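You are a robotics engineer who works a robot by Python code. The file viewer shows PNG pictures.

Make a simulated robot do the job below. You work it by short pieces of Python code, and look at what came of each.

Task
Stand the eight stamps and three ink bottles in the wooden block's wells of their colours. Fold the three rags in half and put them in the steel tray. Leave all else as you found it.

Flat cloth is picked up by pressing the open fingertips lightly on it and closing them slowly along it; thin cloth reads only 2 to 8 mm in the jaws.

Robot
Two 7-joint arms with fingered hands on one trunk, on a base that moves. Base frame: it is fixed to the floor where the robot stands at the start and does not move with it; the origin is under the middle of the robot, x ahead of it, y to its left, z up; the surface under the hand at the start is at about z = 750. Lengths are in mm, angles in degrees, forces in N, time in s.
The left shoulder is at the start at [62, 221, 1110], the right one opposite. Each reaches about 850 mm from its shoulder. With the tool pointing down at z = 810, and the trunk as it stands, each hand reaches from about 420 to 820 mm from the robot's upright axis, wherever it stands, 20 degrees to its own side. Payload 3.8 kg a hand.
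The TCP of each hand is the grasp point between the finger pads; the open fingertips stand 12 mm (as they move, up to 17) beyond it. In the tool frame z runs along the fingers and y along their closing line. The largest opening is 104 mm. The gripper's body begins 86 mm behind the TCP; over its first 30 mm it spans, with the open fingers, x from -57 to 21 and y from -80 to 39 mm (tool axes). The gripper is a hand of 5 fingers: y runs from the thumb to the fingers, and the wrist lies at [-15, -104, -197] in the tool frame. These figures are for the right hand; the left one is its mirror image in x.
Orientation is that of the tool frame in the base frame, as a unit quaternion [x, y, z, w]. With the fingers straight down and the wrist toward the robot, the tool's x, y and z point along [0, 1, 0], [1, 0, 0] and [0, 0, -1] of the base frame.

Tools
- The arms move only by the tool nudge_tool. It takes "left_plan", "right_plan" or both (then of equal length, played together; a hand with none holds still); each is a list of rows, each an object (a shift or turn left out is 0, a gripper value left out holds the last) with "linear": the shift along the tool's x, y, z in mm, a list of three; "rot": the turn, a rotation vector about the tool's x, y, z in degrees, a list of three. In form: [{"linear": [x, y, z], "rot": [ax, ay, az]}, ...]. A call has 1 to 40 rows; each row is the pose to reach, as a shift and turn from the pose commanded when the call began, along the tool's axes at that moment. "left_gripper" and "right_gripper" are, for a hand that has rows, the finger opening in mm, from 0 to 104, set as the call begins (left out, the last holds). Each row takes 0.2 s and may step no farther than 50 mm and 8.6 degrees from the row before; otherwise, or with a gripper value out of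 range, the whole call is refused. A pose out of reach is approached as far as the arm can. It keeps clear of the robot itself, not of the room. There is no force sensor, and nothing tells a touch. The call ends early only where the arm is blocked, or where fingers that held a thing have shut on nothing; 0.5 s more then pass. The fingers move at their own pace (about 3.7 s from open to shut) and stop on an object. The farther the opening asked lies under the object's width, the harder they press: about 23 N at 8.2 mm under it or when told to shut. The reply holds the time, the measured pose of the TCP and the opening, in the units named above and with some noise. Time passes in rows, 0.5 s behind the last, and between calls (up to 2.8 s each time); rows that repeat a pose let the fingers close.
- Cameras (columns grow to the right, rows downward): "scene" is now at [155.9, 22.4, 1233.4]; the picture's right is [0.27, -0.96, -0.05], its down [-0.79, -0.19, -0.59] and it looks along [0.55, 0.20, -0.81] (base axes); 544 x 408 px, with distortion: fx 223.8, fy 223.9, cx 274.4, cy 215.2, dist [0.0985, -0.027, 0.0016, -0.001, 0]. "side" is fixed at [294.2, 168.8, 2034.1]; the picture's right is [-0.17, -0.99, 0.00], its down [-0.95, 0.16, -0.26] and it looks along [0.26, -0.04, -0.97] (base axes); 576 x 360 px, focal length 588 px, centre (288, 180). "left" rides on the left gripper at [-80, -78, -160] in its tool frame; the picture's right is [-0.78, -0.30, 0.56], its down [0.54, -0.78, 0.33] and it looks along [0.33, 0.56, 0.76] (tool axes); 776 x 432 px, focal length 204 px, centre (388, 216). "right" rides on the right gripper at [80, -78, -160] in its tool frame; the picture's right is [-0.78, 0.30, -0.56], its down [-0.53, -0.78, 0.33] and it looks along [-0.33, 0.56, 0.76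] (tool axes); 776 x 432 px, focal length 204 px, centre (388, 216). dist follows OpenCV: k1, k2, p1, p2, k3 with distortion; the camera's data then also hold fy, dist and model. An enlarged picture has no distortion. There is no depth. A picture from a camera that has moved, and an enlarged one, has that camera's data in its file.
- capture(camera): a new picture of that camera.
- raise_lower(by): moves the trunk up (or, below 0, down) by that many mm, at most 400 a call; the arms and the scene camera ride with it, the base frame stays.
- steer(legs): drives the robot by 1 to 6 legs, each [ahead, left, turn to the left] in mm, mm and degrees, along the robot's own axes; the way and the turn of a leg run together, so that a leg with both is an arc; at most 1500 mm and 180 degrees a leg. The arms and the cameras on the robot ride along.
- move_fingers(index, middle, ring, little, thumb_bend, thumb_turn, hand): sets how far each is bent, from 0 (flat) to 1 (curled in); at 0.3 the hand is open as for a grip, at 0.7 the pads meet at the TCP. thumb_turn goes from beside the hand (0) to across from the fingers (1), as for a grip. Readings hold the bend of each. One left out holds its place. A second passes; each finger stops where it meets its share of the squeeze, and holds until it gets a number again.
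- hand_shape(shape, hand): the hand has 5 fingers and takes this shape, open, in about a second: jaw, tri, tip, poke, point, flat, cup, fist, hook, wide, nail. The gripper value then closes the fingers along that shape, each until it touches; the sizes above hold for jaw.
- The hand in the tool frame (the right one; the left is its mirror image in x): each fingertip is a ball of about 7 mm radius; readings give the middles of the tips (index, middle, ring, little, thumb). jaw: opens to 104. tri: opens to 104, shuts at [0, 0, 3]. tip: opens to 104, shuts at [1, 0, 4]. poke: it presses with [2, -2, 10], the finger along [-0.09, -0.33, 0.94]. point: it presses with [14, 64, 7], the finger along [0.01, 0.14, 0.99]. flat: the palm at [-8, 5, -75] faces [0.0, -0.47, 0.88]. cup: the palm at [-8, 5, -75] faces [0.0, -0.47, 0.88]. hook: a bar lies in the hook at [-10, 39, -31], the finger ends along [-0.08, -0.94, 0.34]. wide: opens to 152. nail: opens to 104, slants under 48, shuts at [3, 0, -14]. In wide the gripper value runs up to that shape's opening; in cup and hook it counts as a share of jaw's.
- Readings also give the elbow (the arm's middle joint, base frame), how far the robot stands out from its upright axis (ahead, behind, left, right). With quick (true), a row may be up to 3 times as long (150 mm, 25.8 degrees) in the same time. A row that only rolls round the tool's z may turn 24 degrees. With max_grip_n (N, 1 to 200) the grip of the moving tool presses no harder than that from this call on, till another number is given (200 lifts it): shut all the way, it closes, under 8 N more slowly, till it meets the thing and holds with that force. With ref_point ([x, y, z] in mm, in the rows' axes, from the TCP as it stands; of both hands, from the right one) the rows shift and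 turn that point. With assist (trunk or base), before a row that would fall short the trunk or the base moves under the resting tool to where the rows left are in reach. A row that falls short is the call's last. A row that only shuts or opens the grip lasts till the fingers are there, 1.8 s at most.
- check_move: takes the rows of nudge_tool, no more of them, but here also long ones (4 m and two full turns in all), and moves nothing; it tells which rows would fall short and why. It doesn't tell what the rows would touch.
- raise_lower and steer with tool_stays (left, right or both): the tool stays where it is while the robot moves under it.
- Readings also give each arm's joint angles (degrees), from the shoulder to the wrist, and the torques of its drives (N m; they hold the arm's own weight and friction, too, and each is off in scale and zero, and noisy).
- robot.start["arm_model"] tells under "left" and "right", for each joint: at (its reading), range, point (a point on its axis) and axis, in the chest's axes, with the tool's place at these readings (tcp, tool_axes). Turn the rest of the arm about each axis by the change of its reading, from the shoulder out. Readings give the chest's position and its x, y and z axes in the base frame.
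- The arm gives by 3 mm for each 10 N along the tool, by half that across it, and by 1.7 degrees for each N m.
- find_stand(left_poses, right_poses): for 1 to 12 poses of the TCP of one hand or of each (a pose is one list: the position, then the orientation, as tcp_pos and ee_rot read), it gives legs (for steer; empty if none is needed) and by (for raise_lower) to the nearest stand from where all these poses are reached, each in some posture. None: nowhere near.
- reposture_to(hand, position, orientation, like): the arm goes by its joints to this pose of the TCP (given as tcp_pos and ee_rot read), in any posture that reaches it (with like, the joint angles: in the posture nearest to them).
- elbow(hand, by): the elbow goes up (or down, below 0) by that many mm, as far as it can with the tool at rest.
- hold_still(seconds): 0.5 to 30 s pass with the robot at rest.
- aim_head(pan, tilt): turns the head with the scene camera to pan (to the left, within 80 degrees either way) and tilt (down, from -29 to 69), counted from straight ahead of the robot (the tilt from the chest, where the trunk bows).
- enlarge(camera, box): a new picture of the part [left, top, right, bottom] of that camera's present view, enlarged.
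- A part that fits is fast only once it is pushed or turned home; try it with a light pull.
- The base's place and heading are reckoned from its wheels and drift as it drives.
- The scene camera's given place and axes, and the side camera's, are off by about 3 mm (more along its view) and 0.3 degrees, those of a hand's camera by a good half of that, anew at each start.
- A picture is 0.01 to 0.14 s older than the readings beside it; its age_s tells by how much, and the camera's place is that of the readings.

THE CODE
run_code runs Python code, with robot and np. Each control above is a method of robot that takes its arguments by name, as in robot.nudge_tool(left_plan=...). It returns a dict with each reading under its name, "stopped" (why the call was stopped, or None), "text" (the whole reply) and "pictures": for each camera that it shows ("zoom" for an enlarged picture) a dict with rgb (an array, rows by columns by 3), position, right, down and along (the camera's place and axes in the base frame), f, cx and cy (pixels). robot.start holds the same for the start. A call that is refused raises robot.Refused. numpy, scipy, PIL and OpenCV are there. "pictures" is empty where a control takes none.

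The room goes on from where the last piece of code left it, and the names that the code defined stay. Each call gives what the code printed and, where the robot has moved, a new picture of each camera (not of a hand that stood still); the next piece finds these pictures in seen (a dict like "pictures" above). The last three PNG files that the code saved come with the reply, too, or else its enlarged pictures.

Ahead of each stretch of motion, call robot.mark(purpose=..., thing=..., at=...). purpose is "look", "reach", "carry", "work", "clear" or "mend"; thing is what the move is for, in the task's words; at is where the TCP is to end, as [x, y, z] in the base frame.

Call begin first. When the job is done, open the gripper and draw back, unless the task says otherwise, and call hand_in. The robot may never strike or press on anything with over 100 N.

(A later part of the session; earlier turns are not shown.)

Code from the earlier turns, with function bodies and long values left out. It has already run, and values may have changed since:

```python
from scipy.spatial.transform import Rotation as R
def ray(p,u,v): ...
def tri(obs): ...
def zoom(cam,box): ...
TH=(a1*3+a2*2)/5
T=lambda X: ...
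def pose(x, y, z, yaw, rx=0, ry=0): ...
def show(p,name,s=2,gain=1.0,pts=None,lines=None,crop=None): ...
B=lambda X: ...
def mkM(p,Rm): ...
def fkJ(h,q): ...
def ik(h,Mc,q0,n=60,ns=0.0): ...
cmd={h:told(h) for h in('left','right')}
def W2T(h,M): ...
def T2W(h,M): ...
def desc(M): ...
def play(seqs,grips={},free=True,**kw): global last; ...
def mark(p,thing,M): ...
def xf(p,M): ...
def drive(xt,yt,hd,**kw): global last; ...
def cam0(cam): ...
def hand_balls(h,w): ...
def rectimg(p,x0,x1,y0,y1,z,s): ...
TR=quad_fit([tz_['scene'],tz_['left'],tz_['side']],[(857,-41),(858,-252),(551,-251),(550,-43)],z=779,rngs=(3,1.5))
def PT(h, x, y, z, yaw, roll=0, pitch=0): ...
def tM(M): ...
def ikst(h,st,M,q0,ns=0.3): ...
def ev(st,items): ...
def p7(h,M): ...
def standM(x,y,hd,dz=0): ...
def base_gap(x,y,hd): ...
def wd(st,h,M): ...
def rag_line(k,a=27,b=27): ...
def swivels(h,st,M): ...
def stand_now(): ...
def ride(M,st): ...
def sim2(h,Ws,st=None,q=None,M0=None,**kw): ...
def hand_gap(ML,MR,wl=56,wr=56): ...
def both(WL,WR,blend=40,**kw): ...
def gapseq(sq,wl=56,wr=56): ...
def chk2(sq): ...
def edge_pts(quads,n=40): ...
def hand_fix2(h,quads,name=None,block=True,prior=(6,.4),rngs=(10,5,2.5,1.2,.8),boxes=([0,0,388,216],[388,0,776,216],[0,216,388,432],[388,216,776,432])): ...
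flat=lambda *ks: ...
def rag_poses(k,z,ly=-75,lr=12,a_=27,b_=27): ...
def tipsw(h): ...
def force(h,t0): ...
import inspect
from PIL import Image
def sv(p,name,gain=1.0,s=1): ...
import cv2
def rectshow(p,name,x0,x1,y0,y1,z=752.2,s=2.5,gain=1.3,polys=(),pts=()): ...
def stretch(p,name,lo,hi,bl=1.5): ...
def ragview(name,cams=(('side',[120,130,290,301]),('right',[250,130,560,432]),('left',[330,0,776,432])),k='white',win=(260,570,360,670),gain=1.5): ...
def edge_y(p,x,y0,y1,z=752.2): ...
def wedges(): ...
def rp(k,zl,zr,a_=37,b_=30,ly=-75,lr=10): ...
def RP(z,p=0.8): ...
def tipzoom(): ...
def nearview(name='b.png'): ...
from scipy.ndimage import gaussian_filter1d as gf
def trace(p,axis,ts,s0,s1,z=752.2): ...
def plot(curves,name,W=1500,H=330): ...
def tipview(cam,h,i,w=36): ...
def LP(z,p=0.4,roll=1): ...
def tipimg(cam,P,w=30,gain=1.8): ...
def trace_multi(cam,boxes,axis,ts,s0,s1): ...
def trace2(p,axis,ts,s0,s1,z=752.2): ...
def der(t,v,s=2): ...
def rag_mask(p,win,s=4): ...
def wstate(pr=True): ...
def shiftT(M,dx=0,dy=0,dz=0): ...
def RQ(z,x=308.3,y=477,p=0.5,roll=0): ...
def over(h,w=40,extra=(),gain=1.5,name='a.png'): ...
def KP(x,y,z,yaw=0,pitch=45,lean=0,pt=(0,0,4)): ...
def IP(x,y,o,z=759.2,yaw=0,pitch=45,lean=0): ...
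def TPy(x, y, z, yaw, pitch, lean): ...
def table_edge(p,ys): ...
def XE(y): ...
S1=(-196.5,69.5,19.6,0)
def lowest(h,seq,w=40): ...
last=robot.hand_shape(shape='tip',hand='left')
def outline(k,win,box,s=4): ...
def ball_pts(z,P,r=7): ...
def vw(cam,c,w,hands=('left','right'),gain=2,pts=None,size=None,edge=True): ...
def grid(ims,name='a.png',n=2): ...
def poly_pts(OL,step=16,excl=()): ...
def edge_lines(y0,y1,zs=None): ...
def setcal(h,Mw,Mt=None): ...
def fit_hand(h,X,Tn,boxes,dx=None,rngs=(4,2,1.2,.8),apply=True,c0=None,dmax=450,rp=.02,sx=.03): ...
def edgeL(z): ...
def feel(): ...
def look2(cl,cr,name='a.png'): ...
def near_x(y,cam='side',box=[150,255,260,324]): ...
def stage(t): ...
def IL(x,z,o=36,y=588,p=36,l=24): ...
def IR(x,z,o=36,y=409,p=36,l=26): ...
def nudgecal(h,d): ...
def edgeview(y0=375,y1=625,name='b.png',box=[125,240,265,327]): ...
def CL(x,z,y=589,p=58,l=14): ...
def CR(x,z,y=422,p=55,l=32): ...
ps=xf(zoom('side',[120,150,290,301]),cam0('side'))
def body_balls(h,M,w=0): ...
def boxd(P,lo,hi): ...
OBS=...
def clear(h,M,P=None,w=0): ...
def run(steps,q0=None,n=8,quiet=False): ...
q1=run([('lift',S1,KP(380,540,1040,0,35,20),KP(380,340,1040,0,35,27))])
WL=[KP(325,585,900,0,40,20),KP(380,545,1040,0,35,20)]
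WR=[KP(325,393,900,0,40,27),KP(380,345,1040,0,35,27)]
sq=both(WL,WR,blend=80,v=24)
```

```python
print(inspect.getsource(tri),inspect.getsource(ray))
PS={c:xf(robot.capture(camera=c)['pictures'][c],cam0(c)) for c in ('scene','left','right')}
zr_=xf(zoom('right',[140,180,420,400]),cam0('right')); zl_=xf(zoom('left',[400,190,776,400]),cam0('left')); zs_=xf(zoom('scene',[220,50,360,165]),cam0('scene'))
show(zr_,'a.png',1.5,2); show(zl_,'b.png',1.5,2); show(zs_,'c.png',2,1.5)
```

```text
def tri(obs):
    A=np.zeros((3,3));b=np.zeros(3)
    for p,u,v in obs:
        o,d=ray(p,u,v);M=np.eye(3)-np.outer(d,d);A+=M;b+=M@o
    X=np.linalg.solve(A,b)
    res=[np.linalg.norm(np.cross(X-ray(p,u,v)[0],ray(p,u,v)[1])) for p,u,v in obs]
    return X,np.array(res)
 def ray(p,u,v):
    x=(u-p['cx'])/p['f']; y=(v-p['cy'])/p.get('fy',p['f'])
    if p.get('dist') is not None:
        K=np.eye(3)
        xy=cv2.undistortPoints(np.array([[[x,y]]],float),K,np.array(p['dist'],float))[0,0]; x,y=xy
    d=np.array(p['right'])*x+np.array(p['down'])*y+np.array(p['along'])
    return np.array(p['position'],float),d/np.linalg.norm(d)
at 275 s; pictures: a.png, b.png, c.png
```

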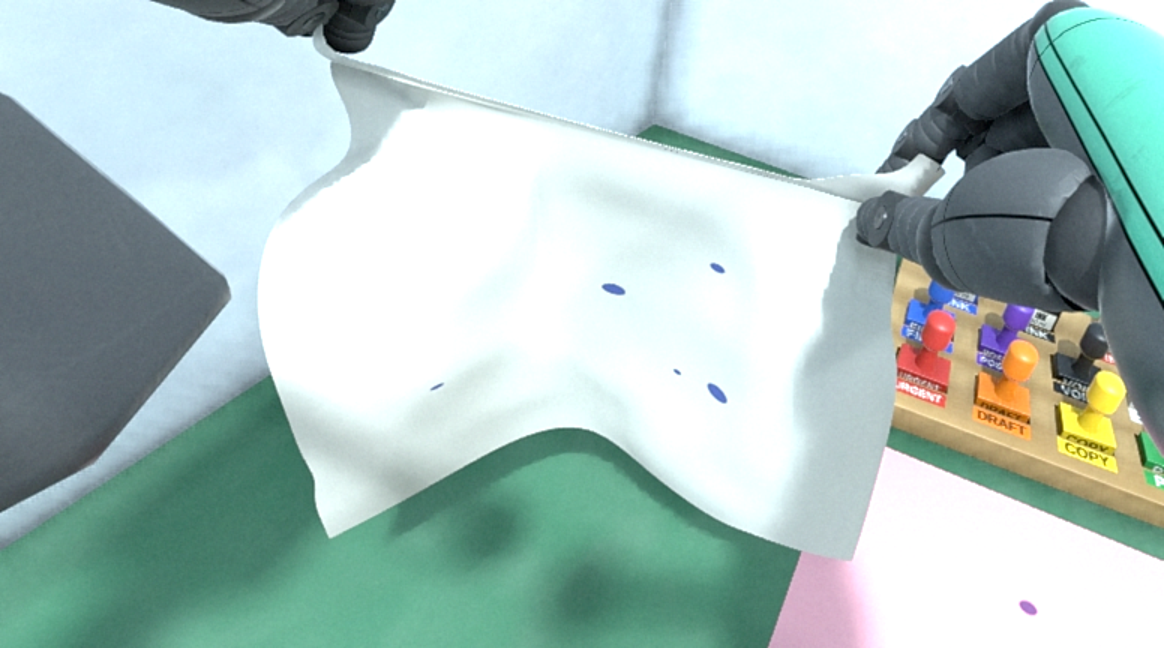

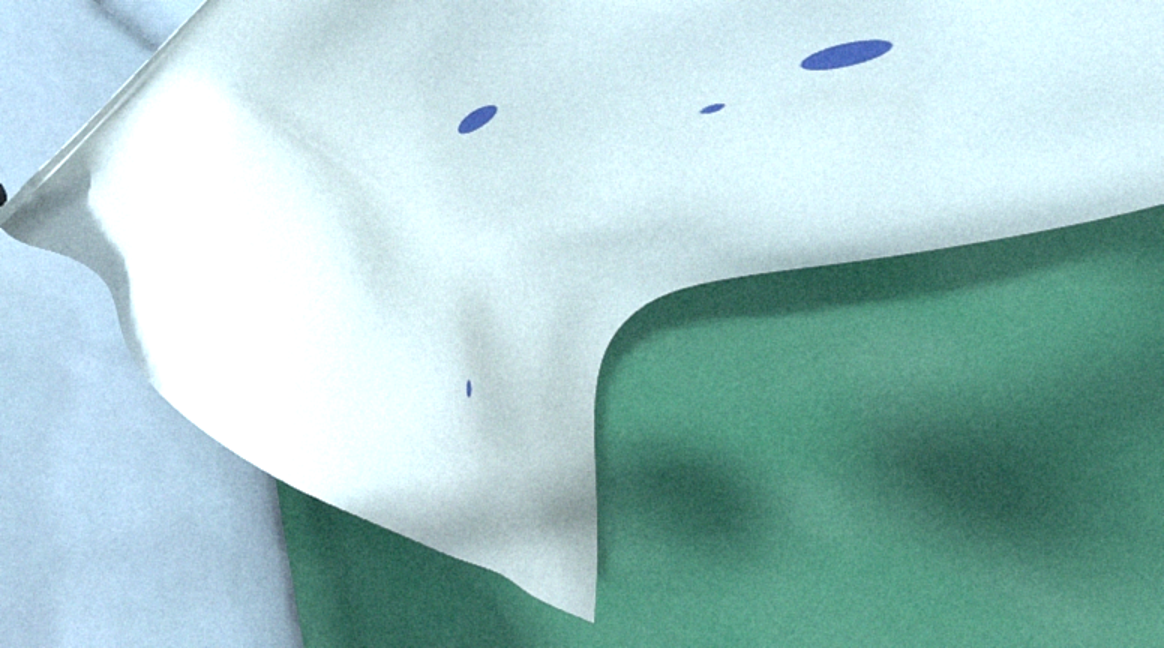

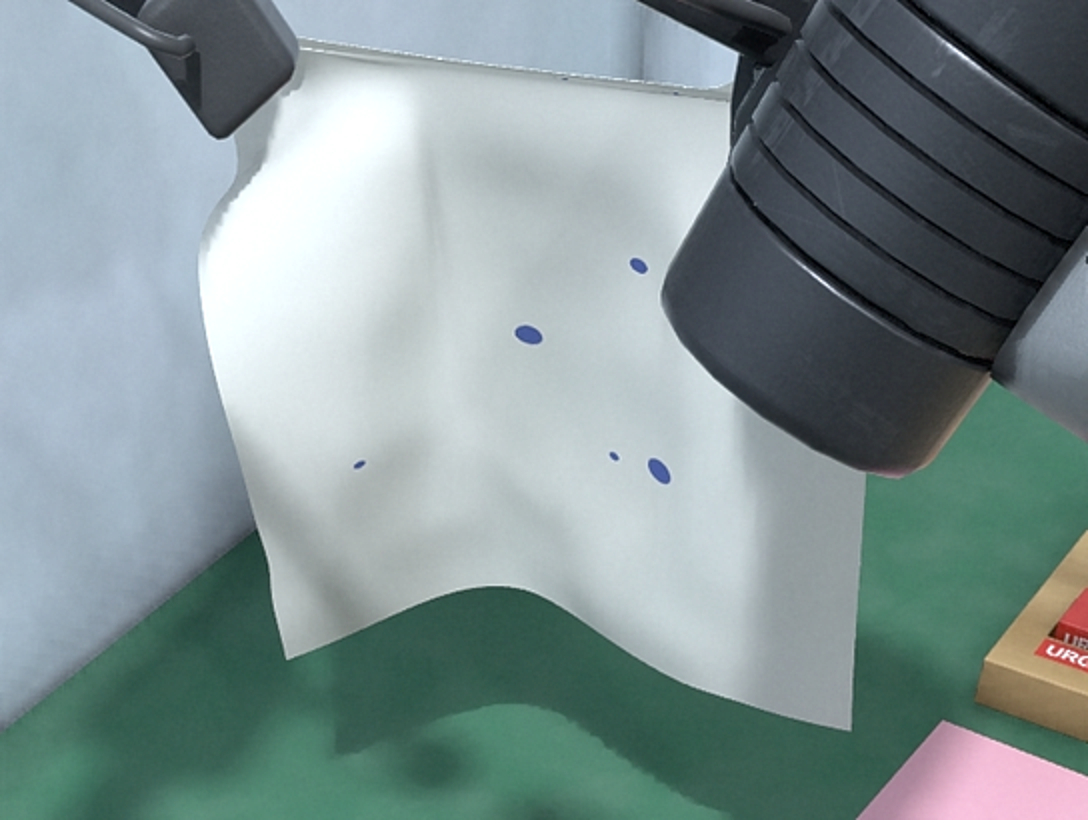

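```python
def tr_(*o): 
    X,res=tri([(p,u/s,v/s) for p,u,v,s in o]); return T(X).round(),res.round(1)
print('BL',tr_((zr_,331,538,1.5),(zl_,594,622,1.5),(zs_,287,659,2)))
print('BR',tr_((zr_,852,560,1.5),(zs_,850,730,2)))
print('wave',tr_((zr_,575,428,1.5),(zl_,622,322,1.5),(zs_,500,586,2)))
print('big',tr_((zr_,717,393,1.5),(zl_,846,55,1.5),(zs_,659,471,2)))
print('mid',tr_((zr_,613,289,1.5),(zl_,477,119,1.5),(zs_,529,335,2)))
print('left',tr_((zr_,437,386,1.5),(zl_,469,388,1.5),(zs_,359,465,2)))
print('s5',tr_((zr_,717,268,1.5),(zs_,639,265,2)))
```

```text
BL (array([342., 515., 835.]), array([1.6, 1.5, 0.1]))
BR (array([397., 310., 852.]), array([1.6, 1.6]))
wave (array([413., 463., 843.]), array([4., 2., 2.]))
big (array([392., 388., 926.]), array([1.1, 1.7, 2.2]))
mid (array([401., 444., 951.]), array([0.3, 1.7, 1.7]))
left (array([365., 491., 908.]), array([0.6, 0.4, 0.5]))
s5 (array([396., 402., 983.]), array([0.9, 0.9]))
at 275 s; pictures: none, as the robot has not moved
```

```python
grid([vw('side',[385,445,1040],55,hands=(),edge=False,gain=1.5),vw('scene',[385,445,1035],36,hands=(),edge=False,gain=1.4),vw('right',[385,420,1040],55,hands=(),edge=False,gain=1.7),vw('left',[385,440,1040],120,hands=(),edge=False,gain=1.9),vw('right',[385,500,1035],45,hands=(),edge=False,gain=1.7),vw('left',[385,370,1035],120,hands=(),edge=False,gain=1.9)])
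```

```text
at 280 s; pictures: a.png
```

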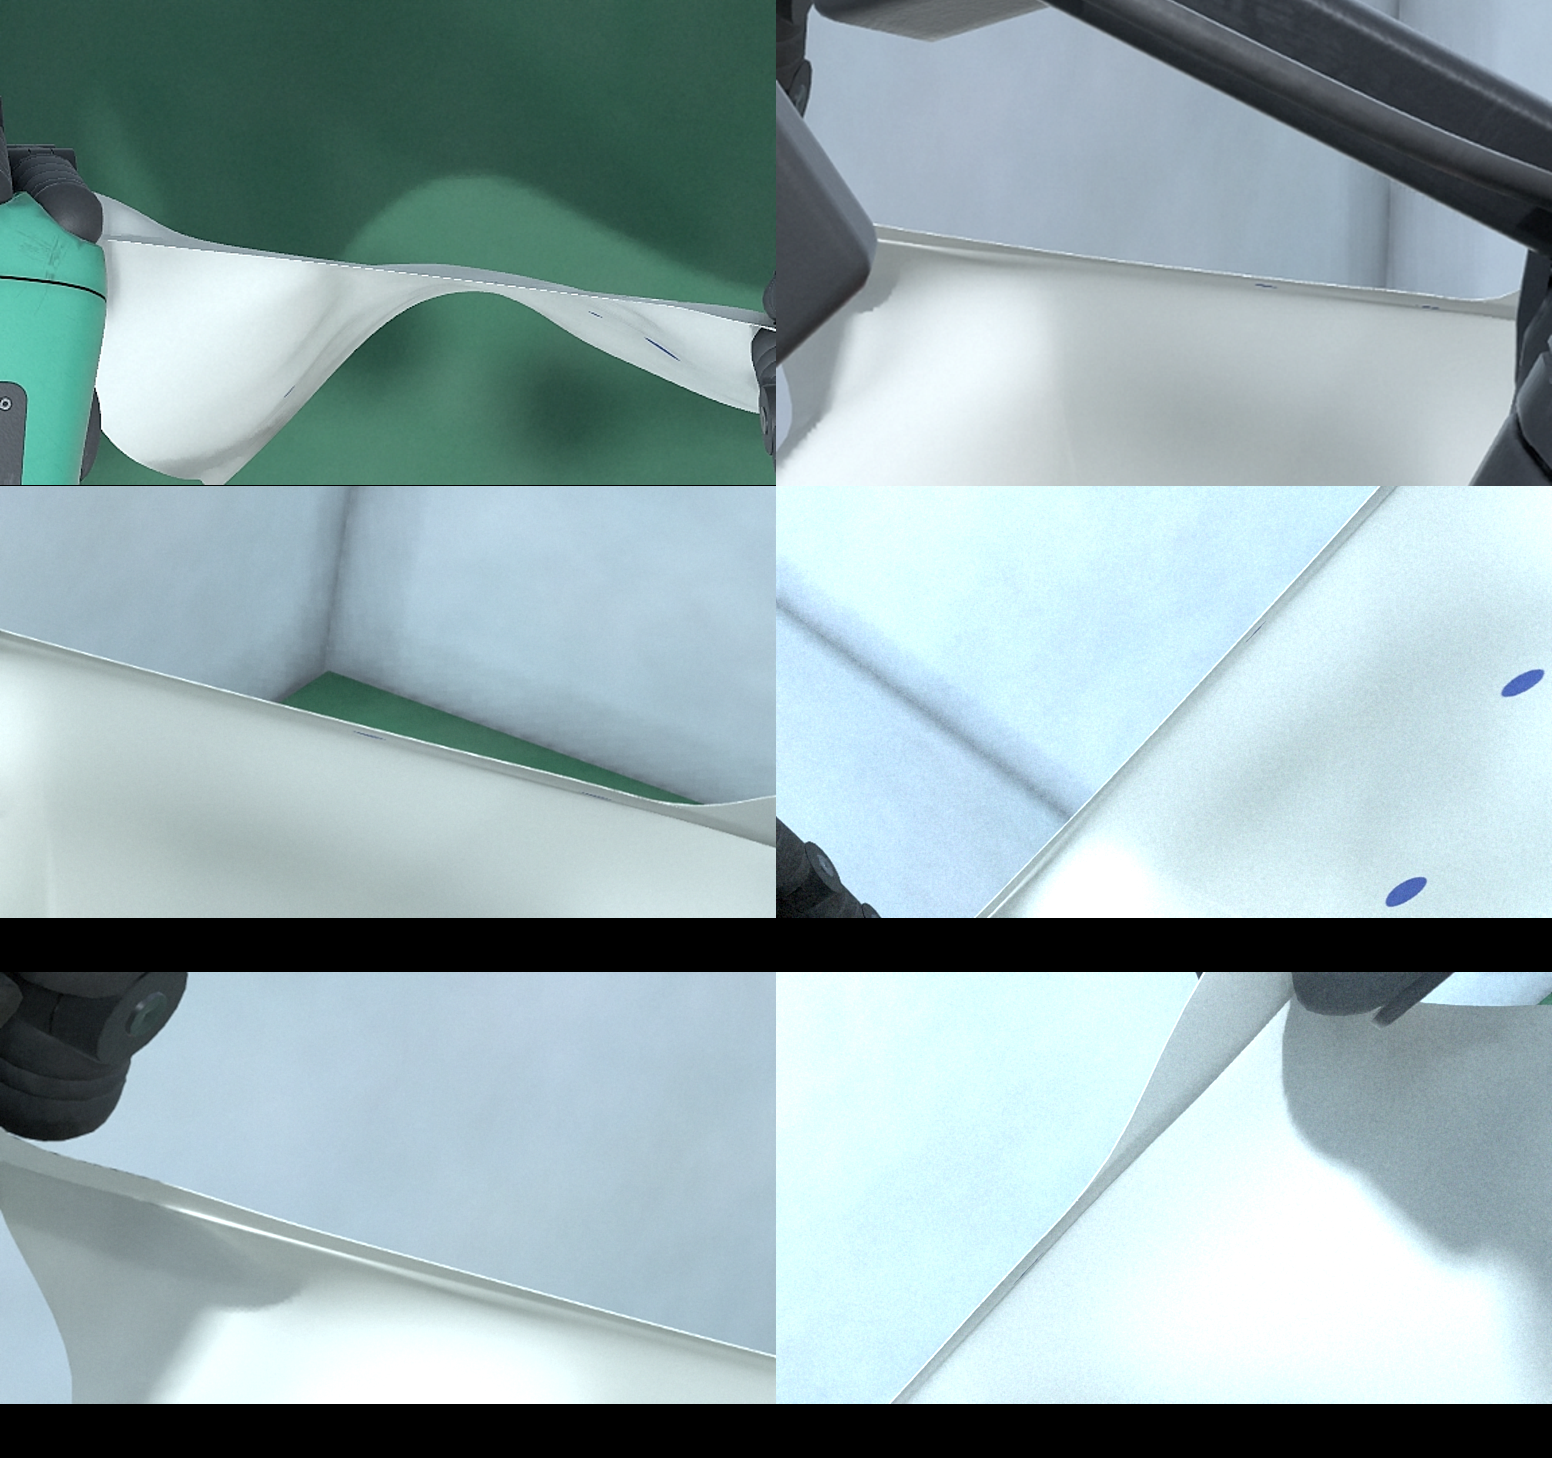

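```python
P2=(30,20,-28,0); print(base_gap(*P2[:3]))
preL=KP(785,-95,1105,-58,42,20); preR=KP(601,-95,1105,-50,42,28)
q=run([('pre',P2,preL,preR),('down',P2,KP(810,-85,990,-60,32,20),KP(626,-85,990,-50,32,28))])
WL=[ride(preL,P2)]; WR=[ride(preR,P2)]; print(desc(WL[0]),desc(WR[0]))
def pinchd(sq): return [round(float(np.linalg.norm((T2W('left',a)@[0,0,4,1]-T2W('right',b)@[0,0,4,1])[:3]))) for a,b in zip(sq['left'],sq['right'])]
sq=both(WL,WR,v=20); print(len(sq['left']),gapseq(sq,0,0),pinchd(sq)); chk2(sq)
def sweep(P2,Ms):
    S0=stand_now(); S1_=pose(*B([P2[0],P2[1],0]),P2[2]+TH); from scipy.linalg import logm,expm
    Lg=logm(np.linalg.inv(S0)@S1_).real
    for M in Ms: print([T((S0@expm(Lg*t)@np.linalg.inv(S0)@M)[:3,3])[:2].round().astype(int).tolist() for t in np.linspace(0,1,7)])
sweep(P2,WL+WR)
```

```text
(39, 41)
pre (30, 20, -28, 0) gap 16
    l q [57, 25, -6, 96, 36, -58, -16] err 0 mg 43 elb [438, 191, 950] wr [629, 52, 1179] body [280, 342] d 462 ('wallF', 53)
    r q [83, -6, -68, 97, -13, -98, 86] err 0 mg 17 elb [256, -286, 1031] wr [395, -17, 1162] body [343, -164] d 455 ('wallF', 253)
down (30, 20, -28, 0) gap 18
    l q [52, 27, -9, 87, 41, -54, -26] err 0 mg 48 elb [426, 205, 934] wr [667, 53, 1099] body [263, 349] d 493 ('wallF', 24)
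    r q [73, -7, -72, 89, -12, -91, 95] err 0 mg 16 elb [242, -272, 986] wr [428, -17, 1079] body [325, -158] d 484 ('stamps', 188)
[ 394.8  549.9 1107.8  -10.4   42.9   12.9] [ 271.   413.3 1107.6   -2.4   37.6   26.4]
10 16 [198, 194, 187, 182, 179, 178, 178, 181, 183, 184]
check: every row is in reach
[[395, 550], [495, 469], [583, 374], [656, 269], [715, 154], [757, 33], [783, -94]]
[[271, 413], [353, 350], [426, 277], [488, 194], [538, 103], [575, 6], [598, -94]]
at 283 s; pictures: scene, side
```

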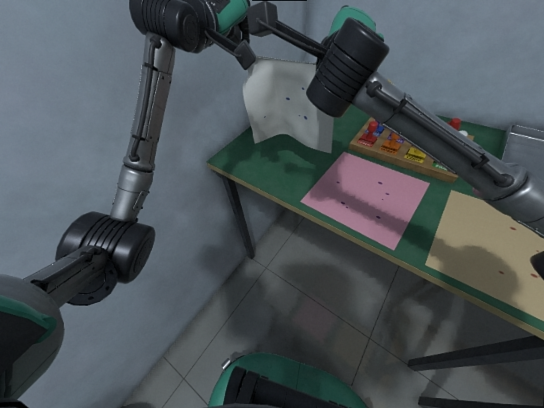

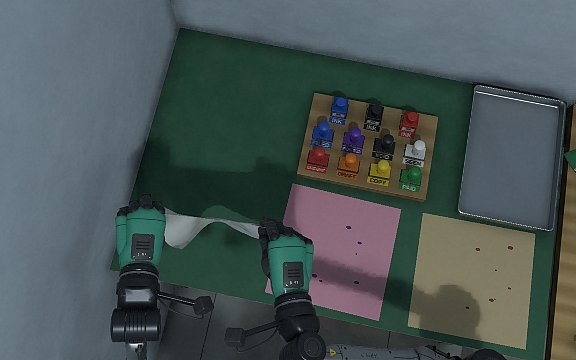

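```python
preL=KP(785,-95,1105,-60,42,15); preR=KP(601,-95,1105,-50,42,30)
WL=[ride(preL,P2)]; WR=[ride(preR,P2)]; sq=both(WL,WR,v=20); g=gapseq(sq,0,0); print(g); assert g>=20
mark('carry','white rag',preR)
r=play(sq)
def hangview(name='a.png'):
    c=np.mean([tipsw(h)[4] for h in cmd],0); c2=c-[0,0,110]
    grid([vw('scene',c2,110,hands=(),edge=False,gain=1.6),vw('side',c2,100,hands=(),edge=False,gain=1.6),vw('left',c2,240,hands=(),edge=False,gain=2.2),vw('right',c2,190,hands=(),edge=False,gain=2)],name)
hangview()
```

```text
36
t 286.0 n 10 stopped None
left world [ 395.1  550.2 1106.8  -12.4   43.2    6.6] grip 0.0 err [ 0.2 -0.3 -1.1] [0.1 0.2 0. ] q [60, 26, -4, 91, 46, -58, -22] elbow [-43. 494. 957.]
right world [ 271.1  414.2 1107.3   -2.4   36.8   28.4] grip 3.1 err [ 0.4  0.9 -0.2] [0.  0.1 0.1] q [86, -3, -71, 99, -8, -97, 92] elbow [ 195.   24. 1043.]
at 288 s; pictures: scene, right, left, side, a.png
```

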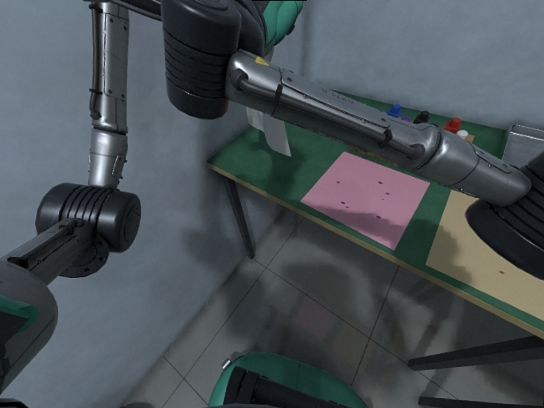

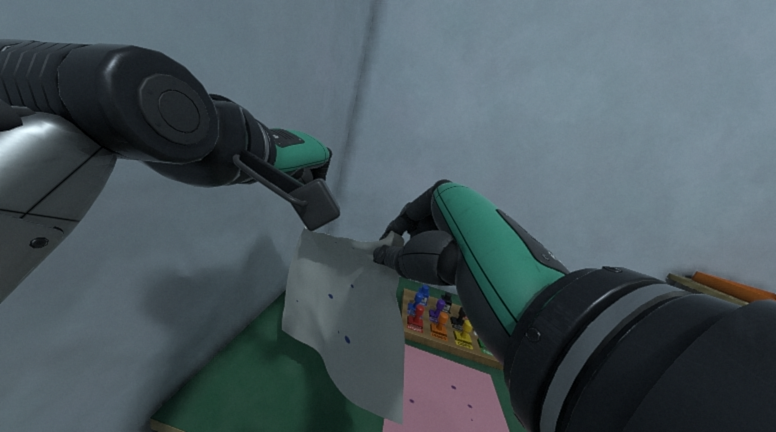

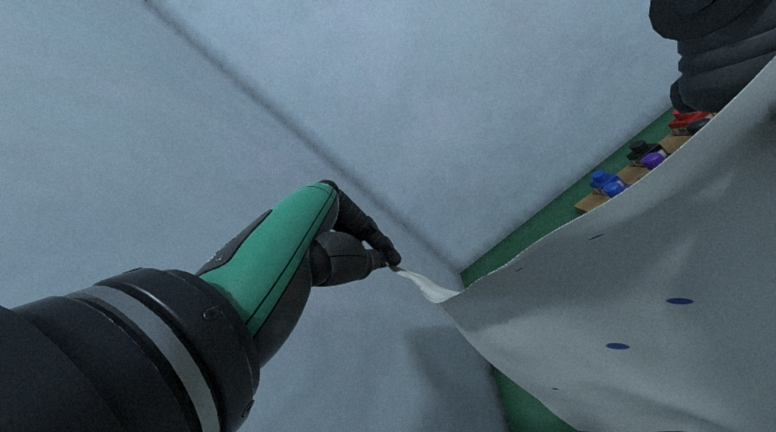

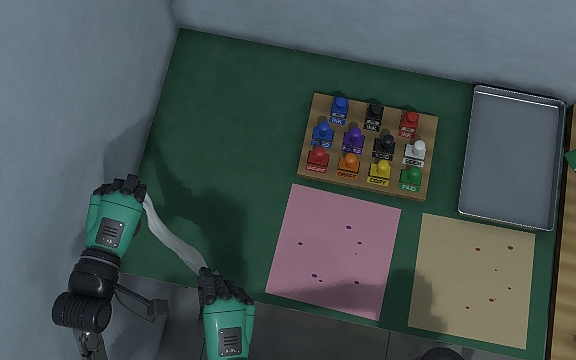

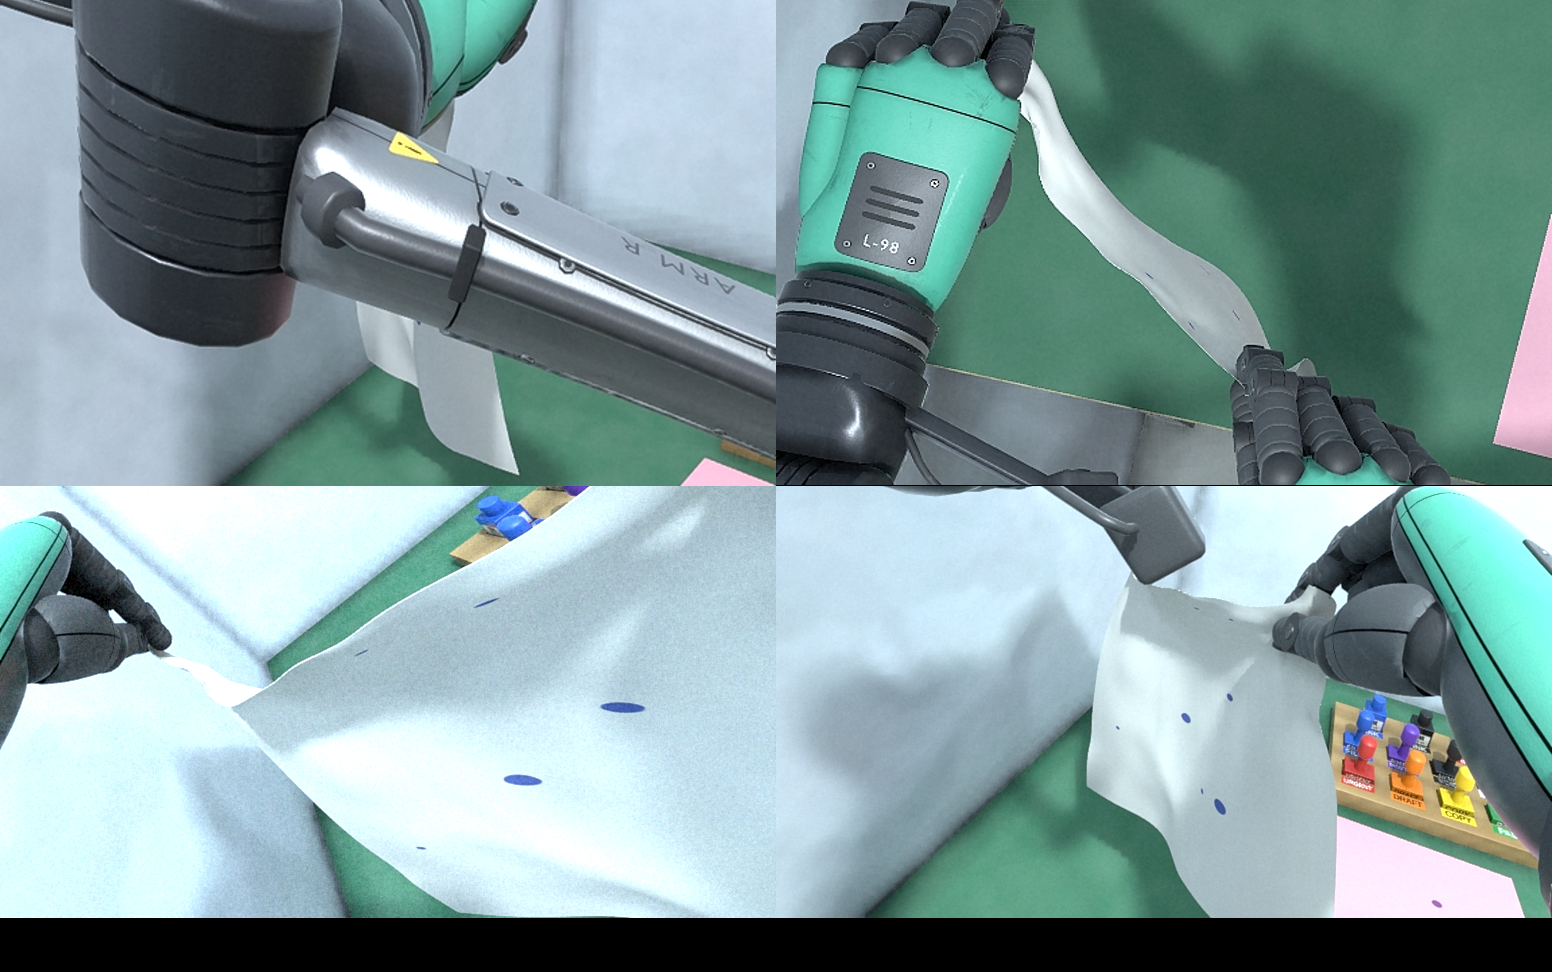

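```python
zr_=xf(zoom('right',[170,200,520,432]),cam0('right')); zl_=xf(zoom('left',[380,200,776,432]),cam0('left')); zs_=xf(zoom('scene',[220,80,340,170]),cam0('scene'))
show(zr_,'a.png',1.5,2); show(zl_,'b.png',1.5,2); show(zs_,'c.png',1.5,1.5); print([tipsw(h)[4] for h in cmd],[last[h+'_fingertips'][0::4] for h in cmd])
```

```text
[[398.2, 558.6, 1109.7], [274.1, 415.5, 1106.2]] [[[-2.9, -3.5, 1.0], [9.0, 2.8, 1.0]], [[0.8, 15.2, 3.3], [-0.1, 1.5, 3.2]]]
at 291 s; pictures: a.png, b.png, c.png
```

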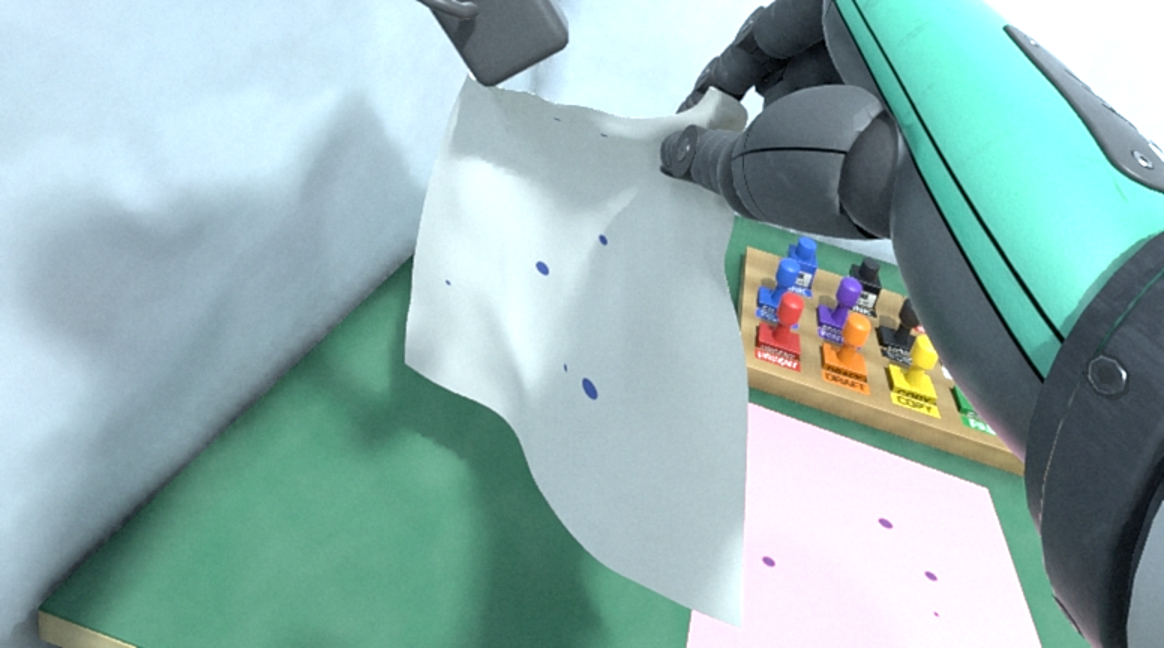

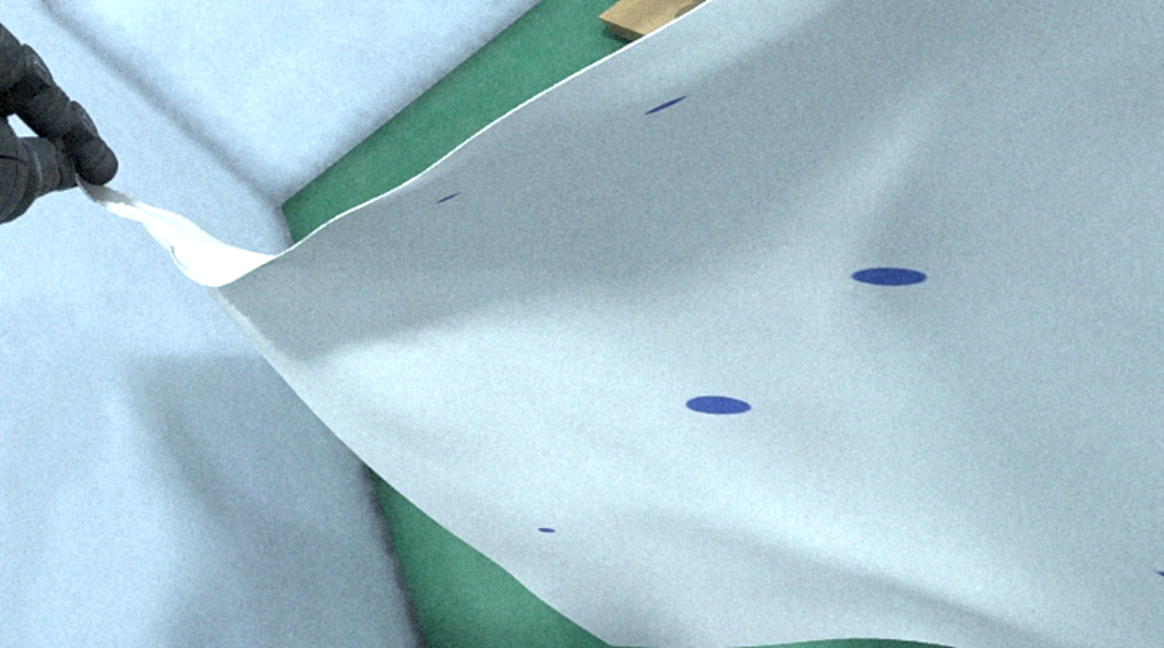

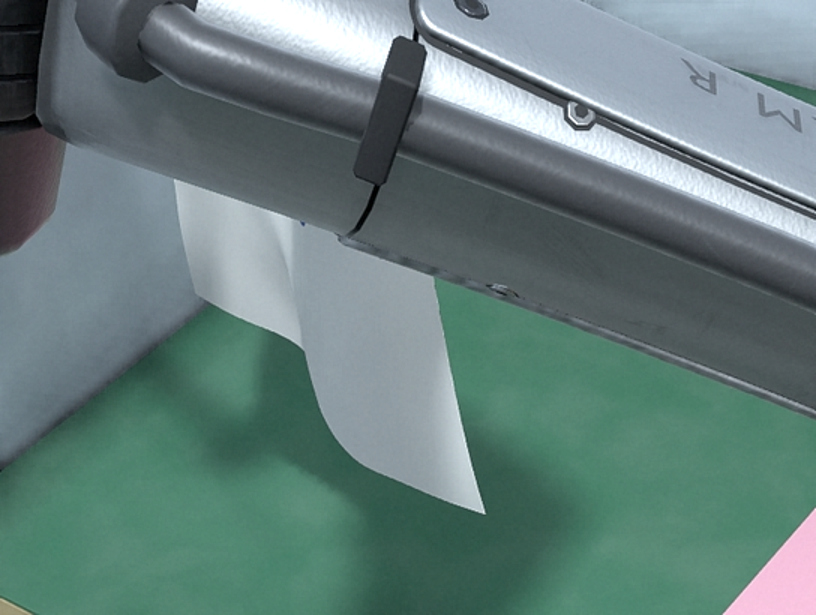

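```python
BLc,_=tr_((zr_,405,363,1.5),(zs_,198,296,1.5)); BRc,_=tr_((zr_,739,626,1.5),(zs_,486,514,1.5)); print(BLc,BRc)
print('s5',tr_((zr_,603,240,1.5),(zl_,889,277,1.5)),'mid',tr_((zr_,543,268,1.5),(zl_,718,405,1.5)),'left',tr_((zr_,448,283,1.5),(zl_,546,530,1.5)))
assert min(BLc[2],BRc[2])>845
r=drive(*P2[:3])
print([last[h+'_fingertips'][0::4] for h in cmd],[tipsw(h)[4] for h in cmd])
```

```text
[367. 549. 870.] [263. 343. 920.]
s5 (array([ 306.,  441., 1039.]), array([0., 0.])) mid (array([328., 469., 999.]), array([0.7, 0.7])) left (array([348., 523., 955.]), array([1.6, 1.6]))
t 297.0 None stand [33.06 18.6 ] -28.038125352264597
[[[-4.0, -11.2, -2.1], [9.3, 3.3, 1.5]], [[0.4, 14.8, 3.9], [-0.1, 1.5, 3.2]]] [[793.6, -92.7, 1109.3], [601.7, -92.0, 1105.7]]
at 297 s; pictures: scene, right, left, side
```

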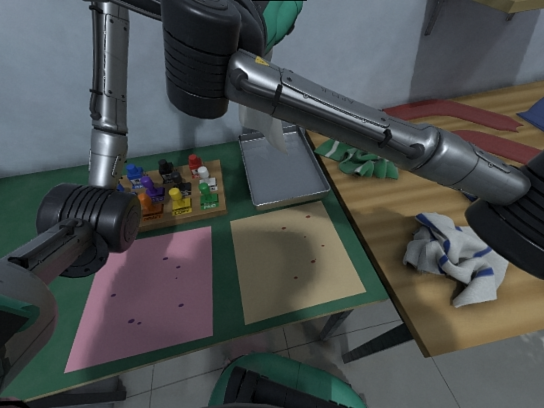

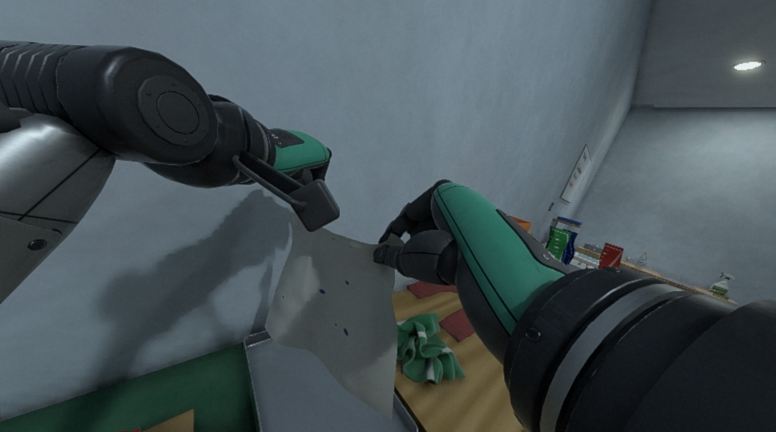

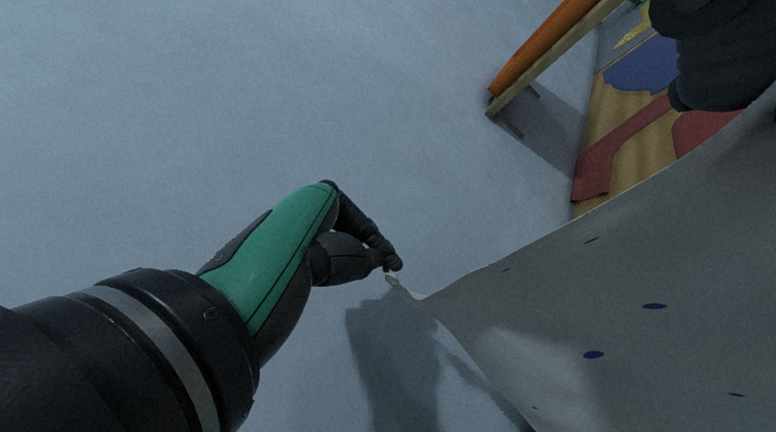

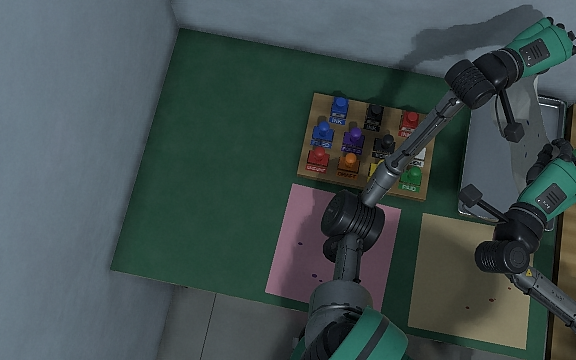

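```python
def LL(x,y,z,p): return KP(x,y,z,-60,p,15)
def RR(x,y,z,p): return KP(x,y,z,-50,p,30)
WL=[LL(806,-78,1002,34),LL(806,-105,980,32),LL(806,-214,870,25),LL(806,-150,812,19),LL(806,-95,778,15)]
WR=[RR(620,-62,964,34),RR(620,-90,943,32),RR(620,-202,846,25),RR(620,-145,803,19),RR(620,-98,775,15)]
def sync(WL,WR,n,blend=25):   # both hands pass their k-th waypoints together
    from scipy.spatial.transform import Slerp
    Ws={'left':[cmd['left']]+[W2T('left',M) for M in WL],'right':[cmd['right']]+[W2T('right',M) for M in WR]}
    S=np.r_[0,np.cumsum([max(max(np.linalg.norm(W[i+1][:3,3]-W[i][:3,3]),5*np.degrees(R.from_matrix(W[i+1][:3,:3]@W[i][:3,:3].T).magnitude())) for W in Ws.values()) for i in range(len(WL))])]
    s=np.linspace(0,S[-1],400); t=np.linspace(0,n,n*20+1); vel=np.clip(np.minimum(t,n-t)/min(2,n/2),0,1); u=np.r_[0,np.cumsum((vel[1:]+vel[:-1])/2)]; u=u[20::20]/u[-1]*S[-1]; out={}
    for h,W in Ws.items():
        Q=R.from_matrix([M[:3,:3] for M in W]); V=np.c_[[M[:3,3] for M in W],(Q*Q[0].inv()).as_rotvec()]
        D=np.stack([np.interp(s,S,V[:,k]) for k in range(6)],1); P_=np.r_[2*D[0]-D[:0:-1],D,2*D[-1]-D[-2::-1]]; D=gf(P_,blend/2/(s[1]-s[0]),axis=0)[399:799]
        out[h]=[mkM(v[:3],(R.from_rotvec(v[3:])*Q[0]).as_matrix()) for v in np.stack([np.interp(u,s,D[:,k]) for k in range(6)],1)]
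    return out
sq=sync(WL,WR,30,18); g=gapseq(sq,0,0); print(g,pinchd(sq)[::3],min(clear('left',T2W('left',M))[1] for M in sq['left']),min(clear('right',T2W('right',M))[1] for M in sq['right']))
pl=robot.capture(camera='left')['pictures']['left']; a=pl['rgb'].astype(float); d=a[...,0]/a[...,2]; held=d[330:380,560:600].mean()-d[330:380,330:380].mean(); print('held',held)
sv(pl,'a.png',2)
if held>.06 and g>15:
    mark('work','white rag',WR[-1]); r=play(sq); print([last[h+'_fingertips'][0::4] for h in cmd])
```

```text
34 [185, 186, 188, 190, 190, 189, 188, 187, 186, 186] 18 22
held 0.08293582250903464
t 307.0 n 30 stopped None
left world [804.3 -93.7 781.7 -59.9  20.4  -5.1] grip 0.0 err [ 0.1  1.  -0.1] [-0.1  0.1  0.1] q [50, 23, -16, 64, 43, -46, -36] elbow [415. 189. 914.]
right world [617.6 -97.7 778.5 -49.9  31.7   8.6] grip 2.0 err [0.  0.9 0.2] [-0.   0.1  0.1] q [70, 1, -91, 79, 1, -72, 123] elbow [ 221. -300.  960.]
[[[-4.0, -11.2, -2.1], [9.3, 4.7, -0.2]], [[0.4, 14.8, 3.9], [-0.1, 1.5, 3.2]]]
at 307 s; pictures: scene, right, left, side, a.png
```

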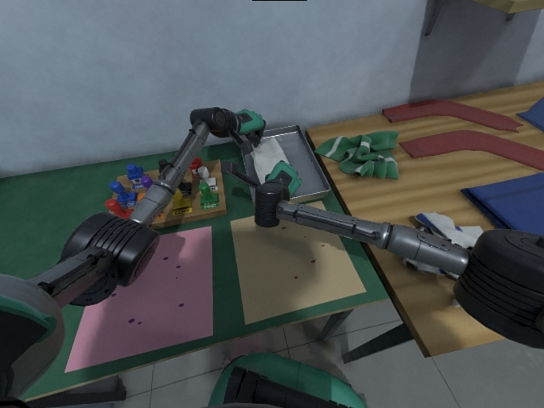

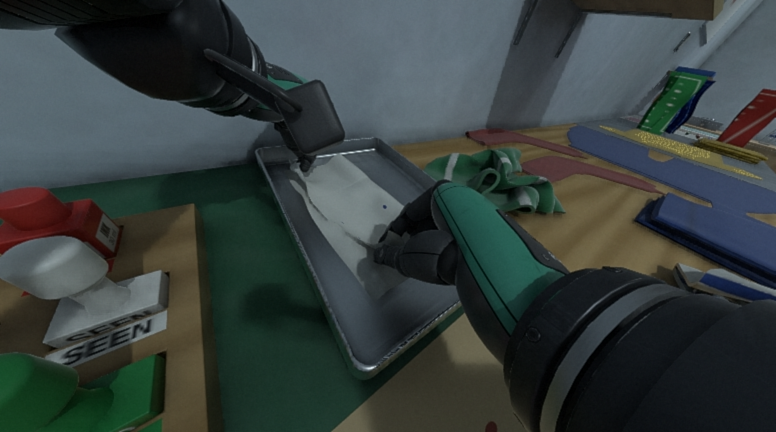

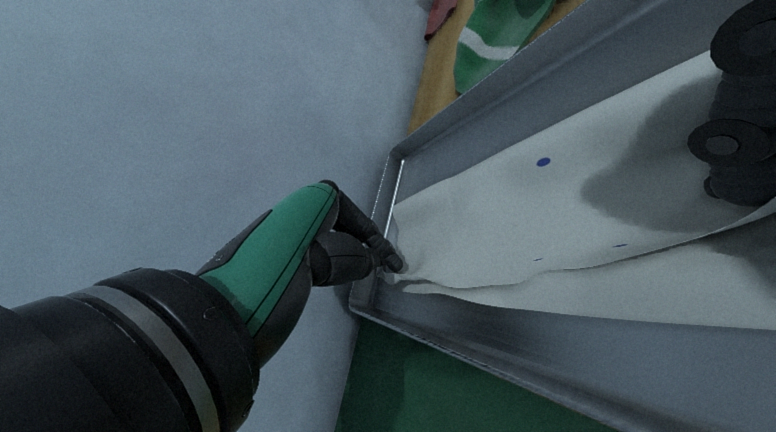

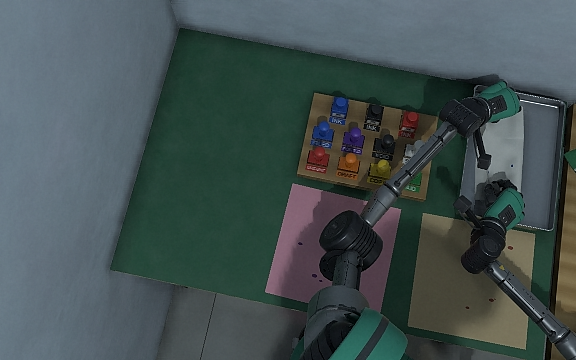

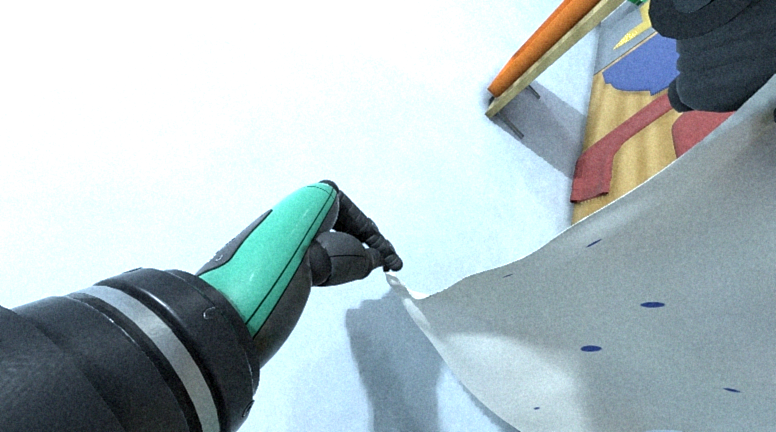

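```python
TW=(535,870,-262,-30)
def trayview(name='a.png',cams=(('side',[420,75,576,240]),('right',[230,120,500,390]),('left',[350,60,776,432]),('scene',[225,115,340,215])),z=756,s=2.4,gain=1.7):
    ims=[]
    for cam,box in cams:
        p=xf(zoom(cam,box),cam0(cam)); a=rectshow(p,'',*TW,z=z,s=s,polys=[TR],pts=[tipsw(h)[4] for h in cmd],gain=gain)
        for x in range(550,870,50): cv2.putText(a,str(x),(0,int((TW[1]-x)*s)+4),0,.4,(255,255,0))
        for y in range(-250,-30,50): cv2.putText(a,str(y),(int((TW[3]-y)*s)-15,12),0,.4,(255,255,0)); cv2.line(a,(int((TW[3]-y)*s),14),(int((TW[3]-y)*s),22),(255,255,0))
        ims.append(a)
    Image.fromarray(np.concatenate(ims,1)).save(name)
trayview(cams=(('side',[400,75,576,240]),('right',[200,120,560,390]),('left',[350,60,776,432])))
sv(zoom('right',[260,130,460,320]),'b.png',2,1.6); sv(zoom('left',[360,180,600,320]),'c.png',2,1.6)
```

```text
at 312 s; pictures: a.png, b.png, c.png
```

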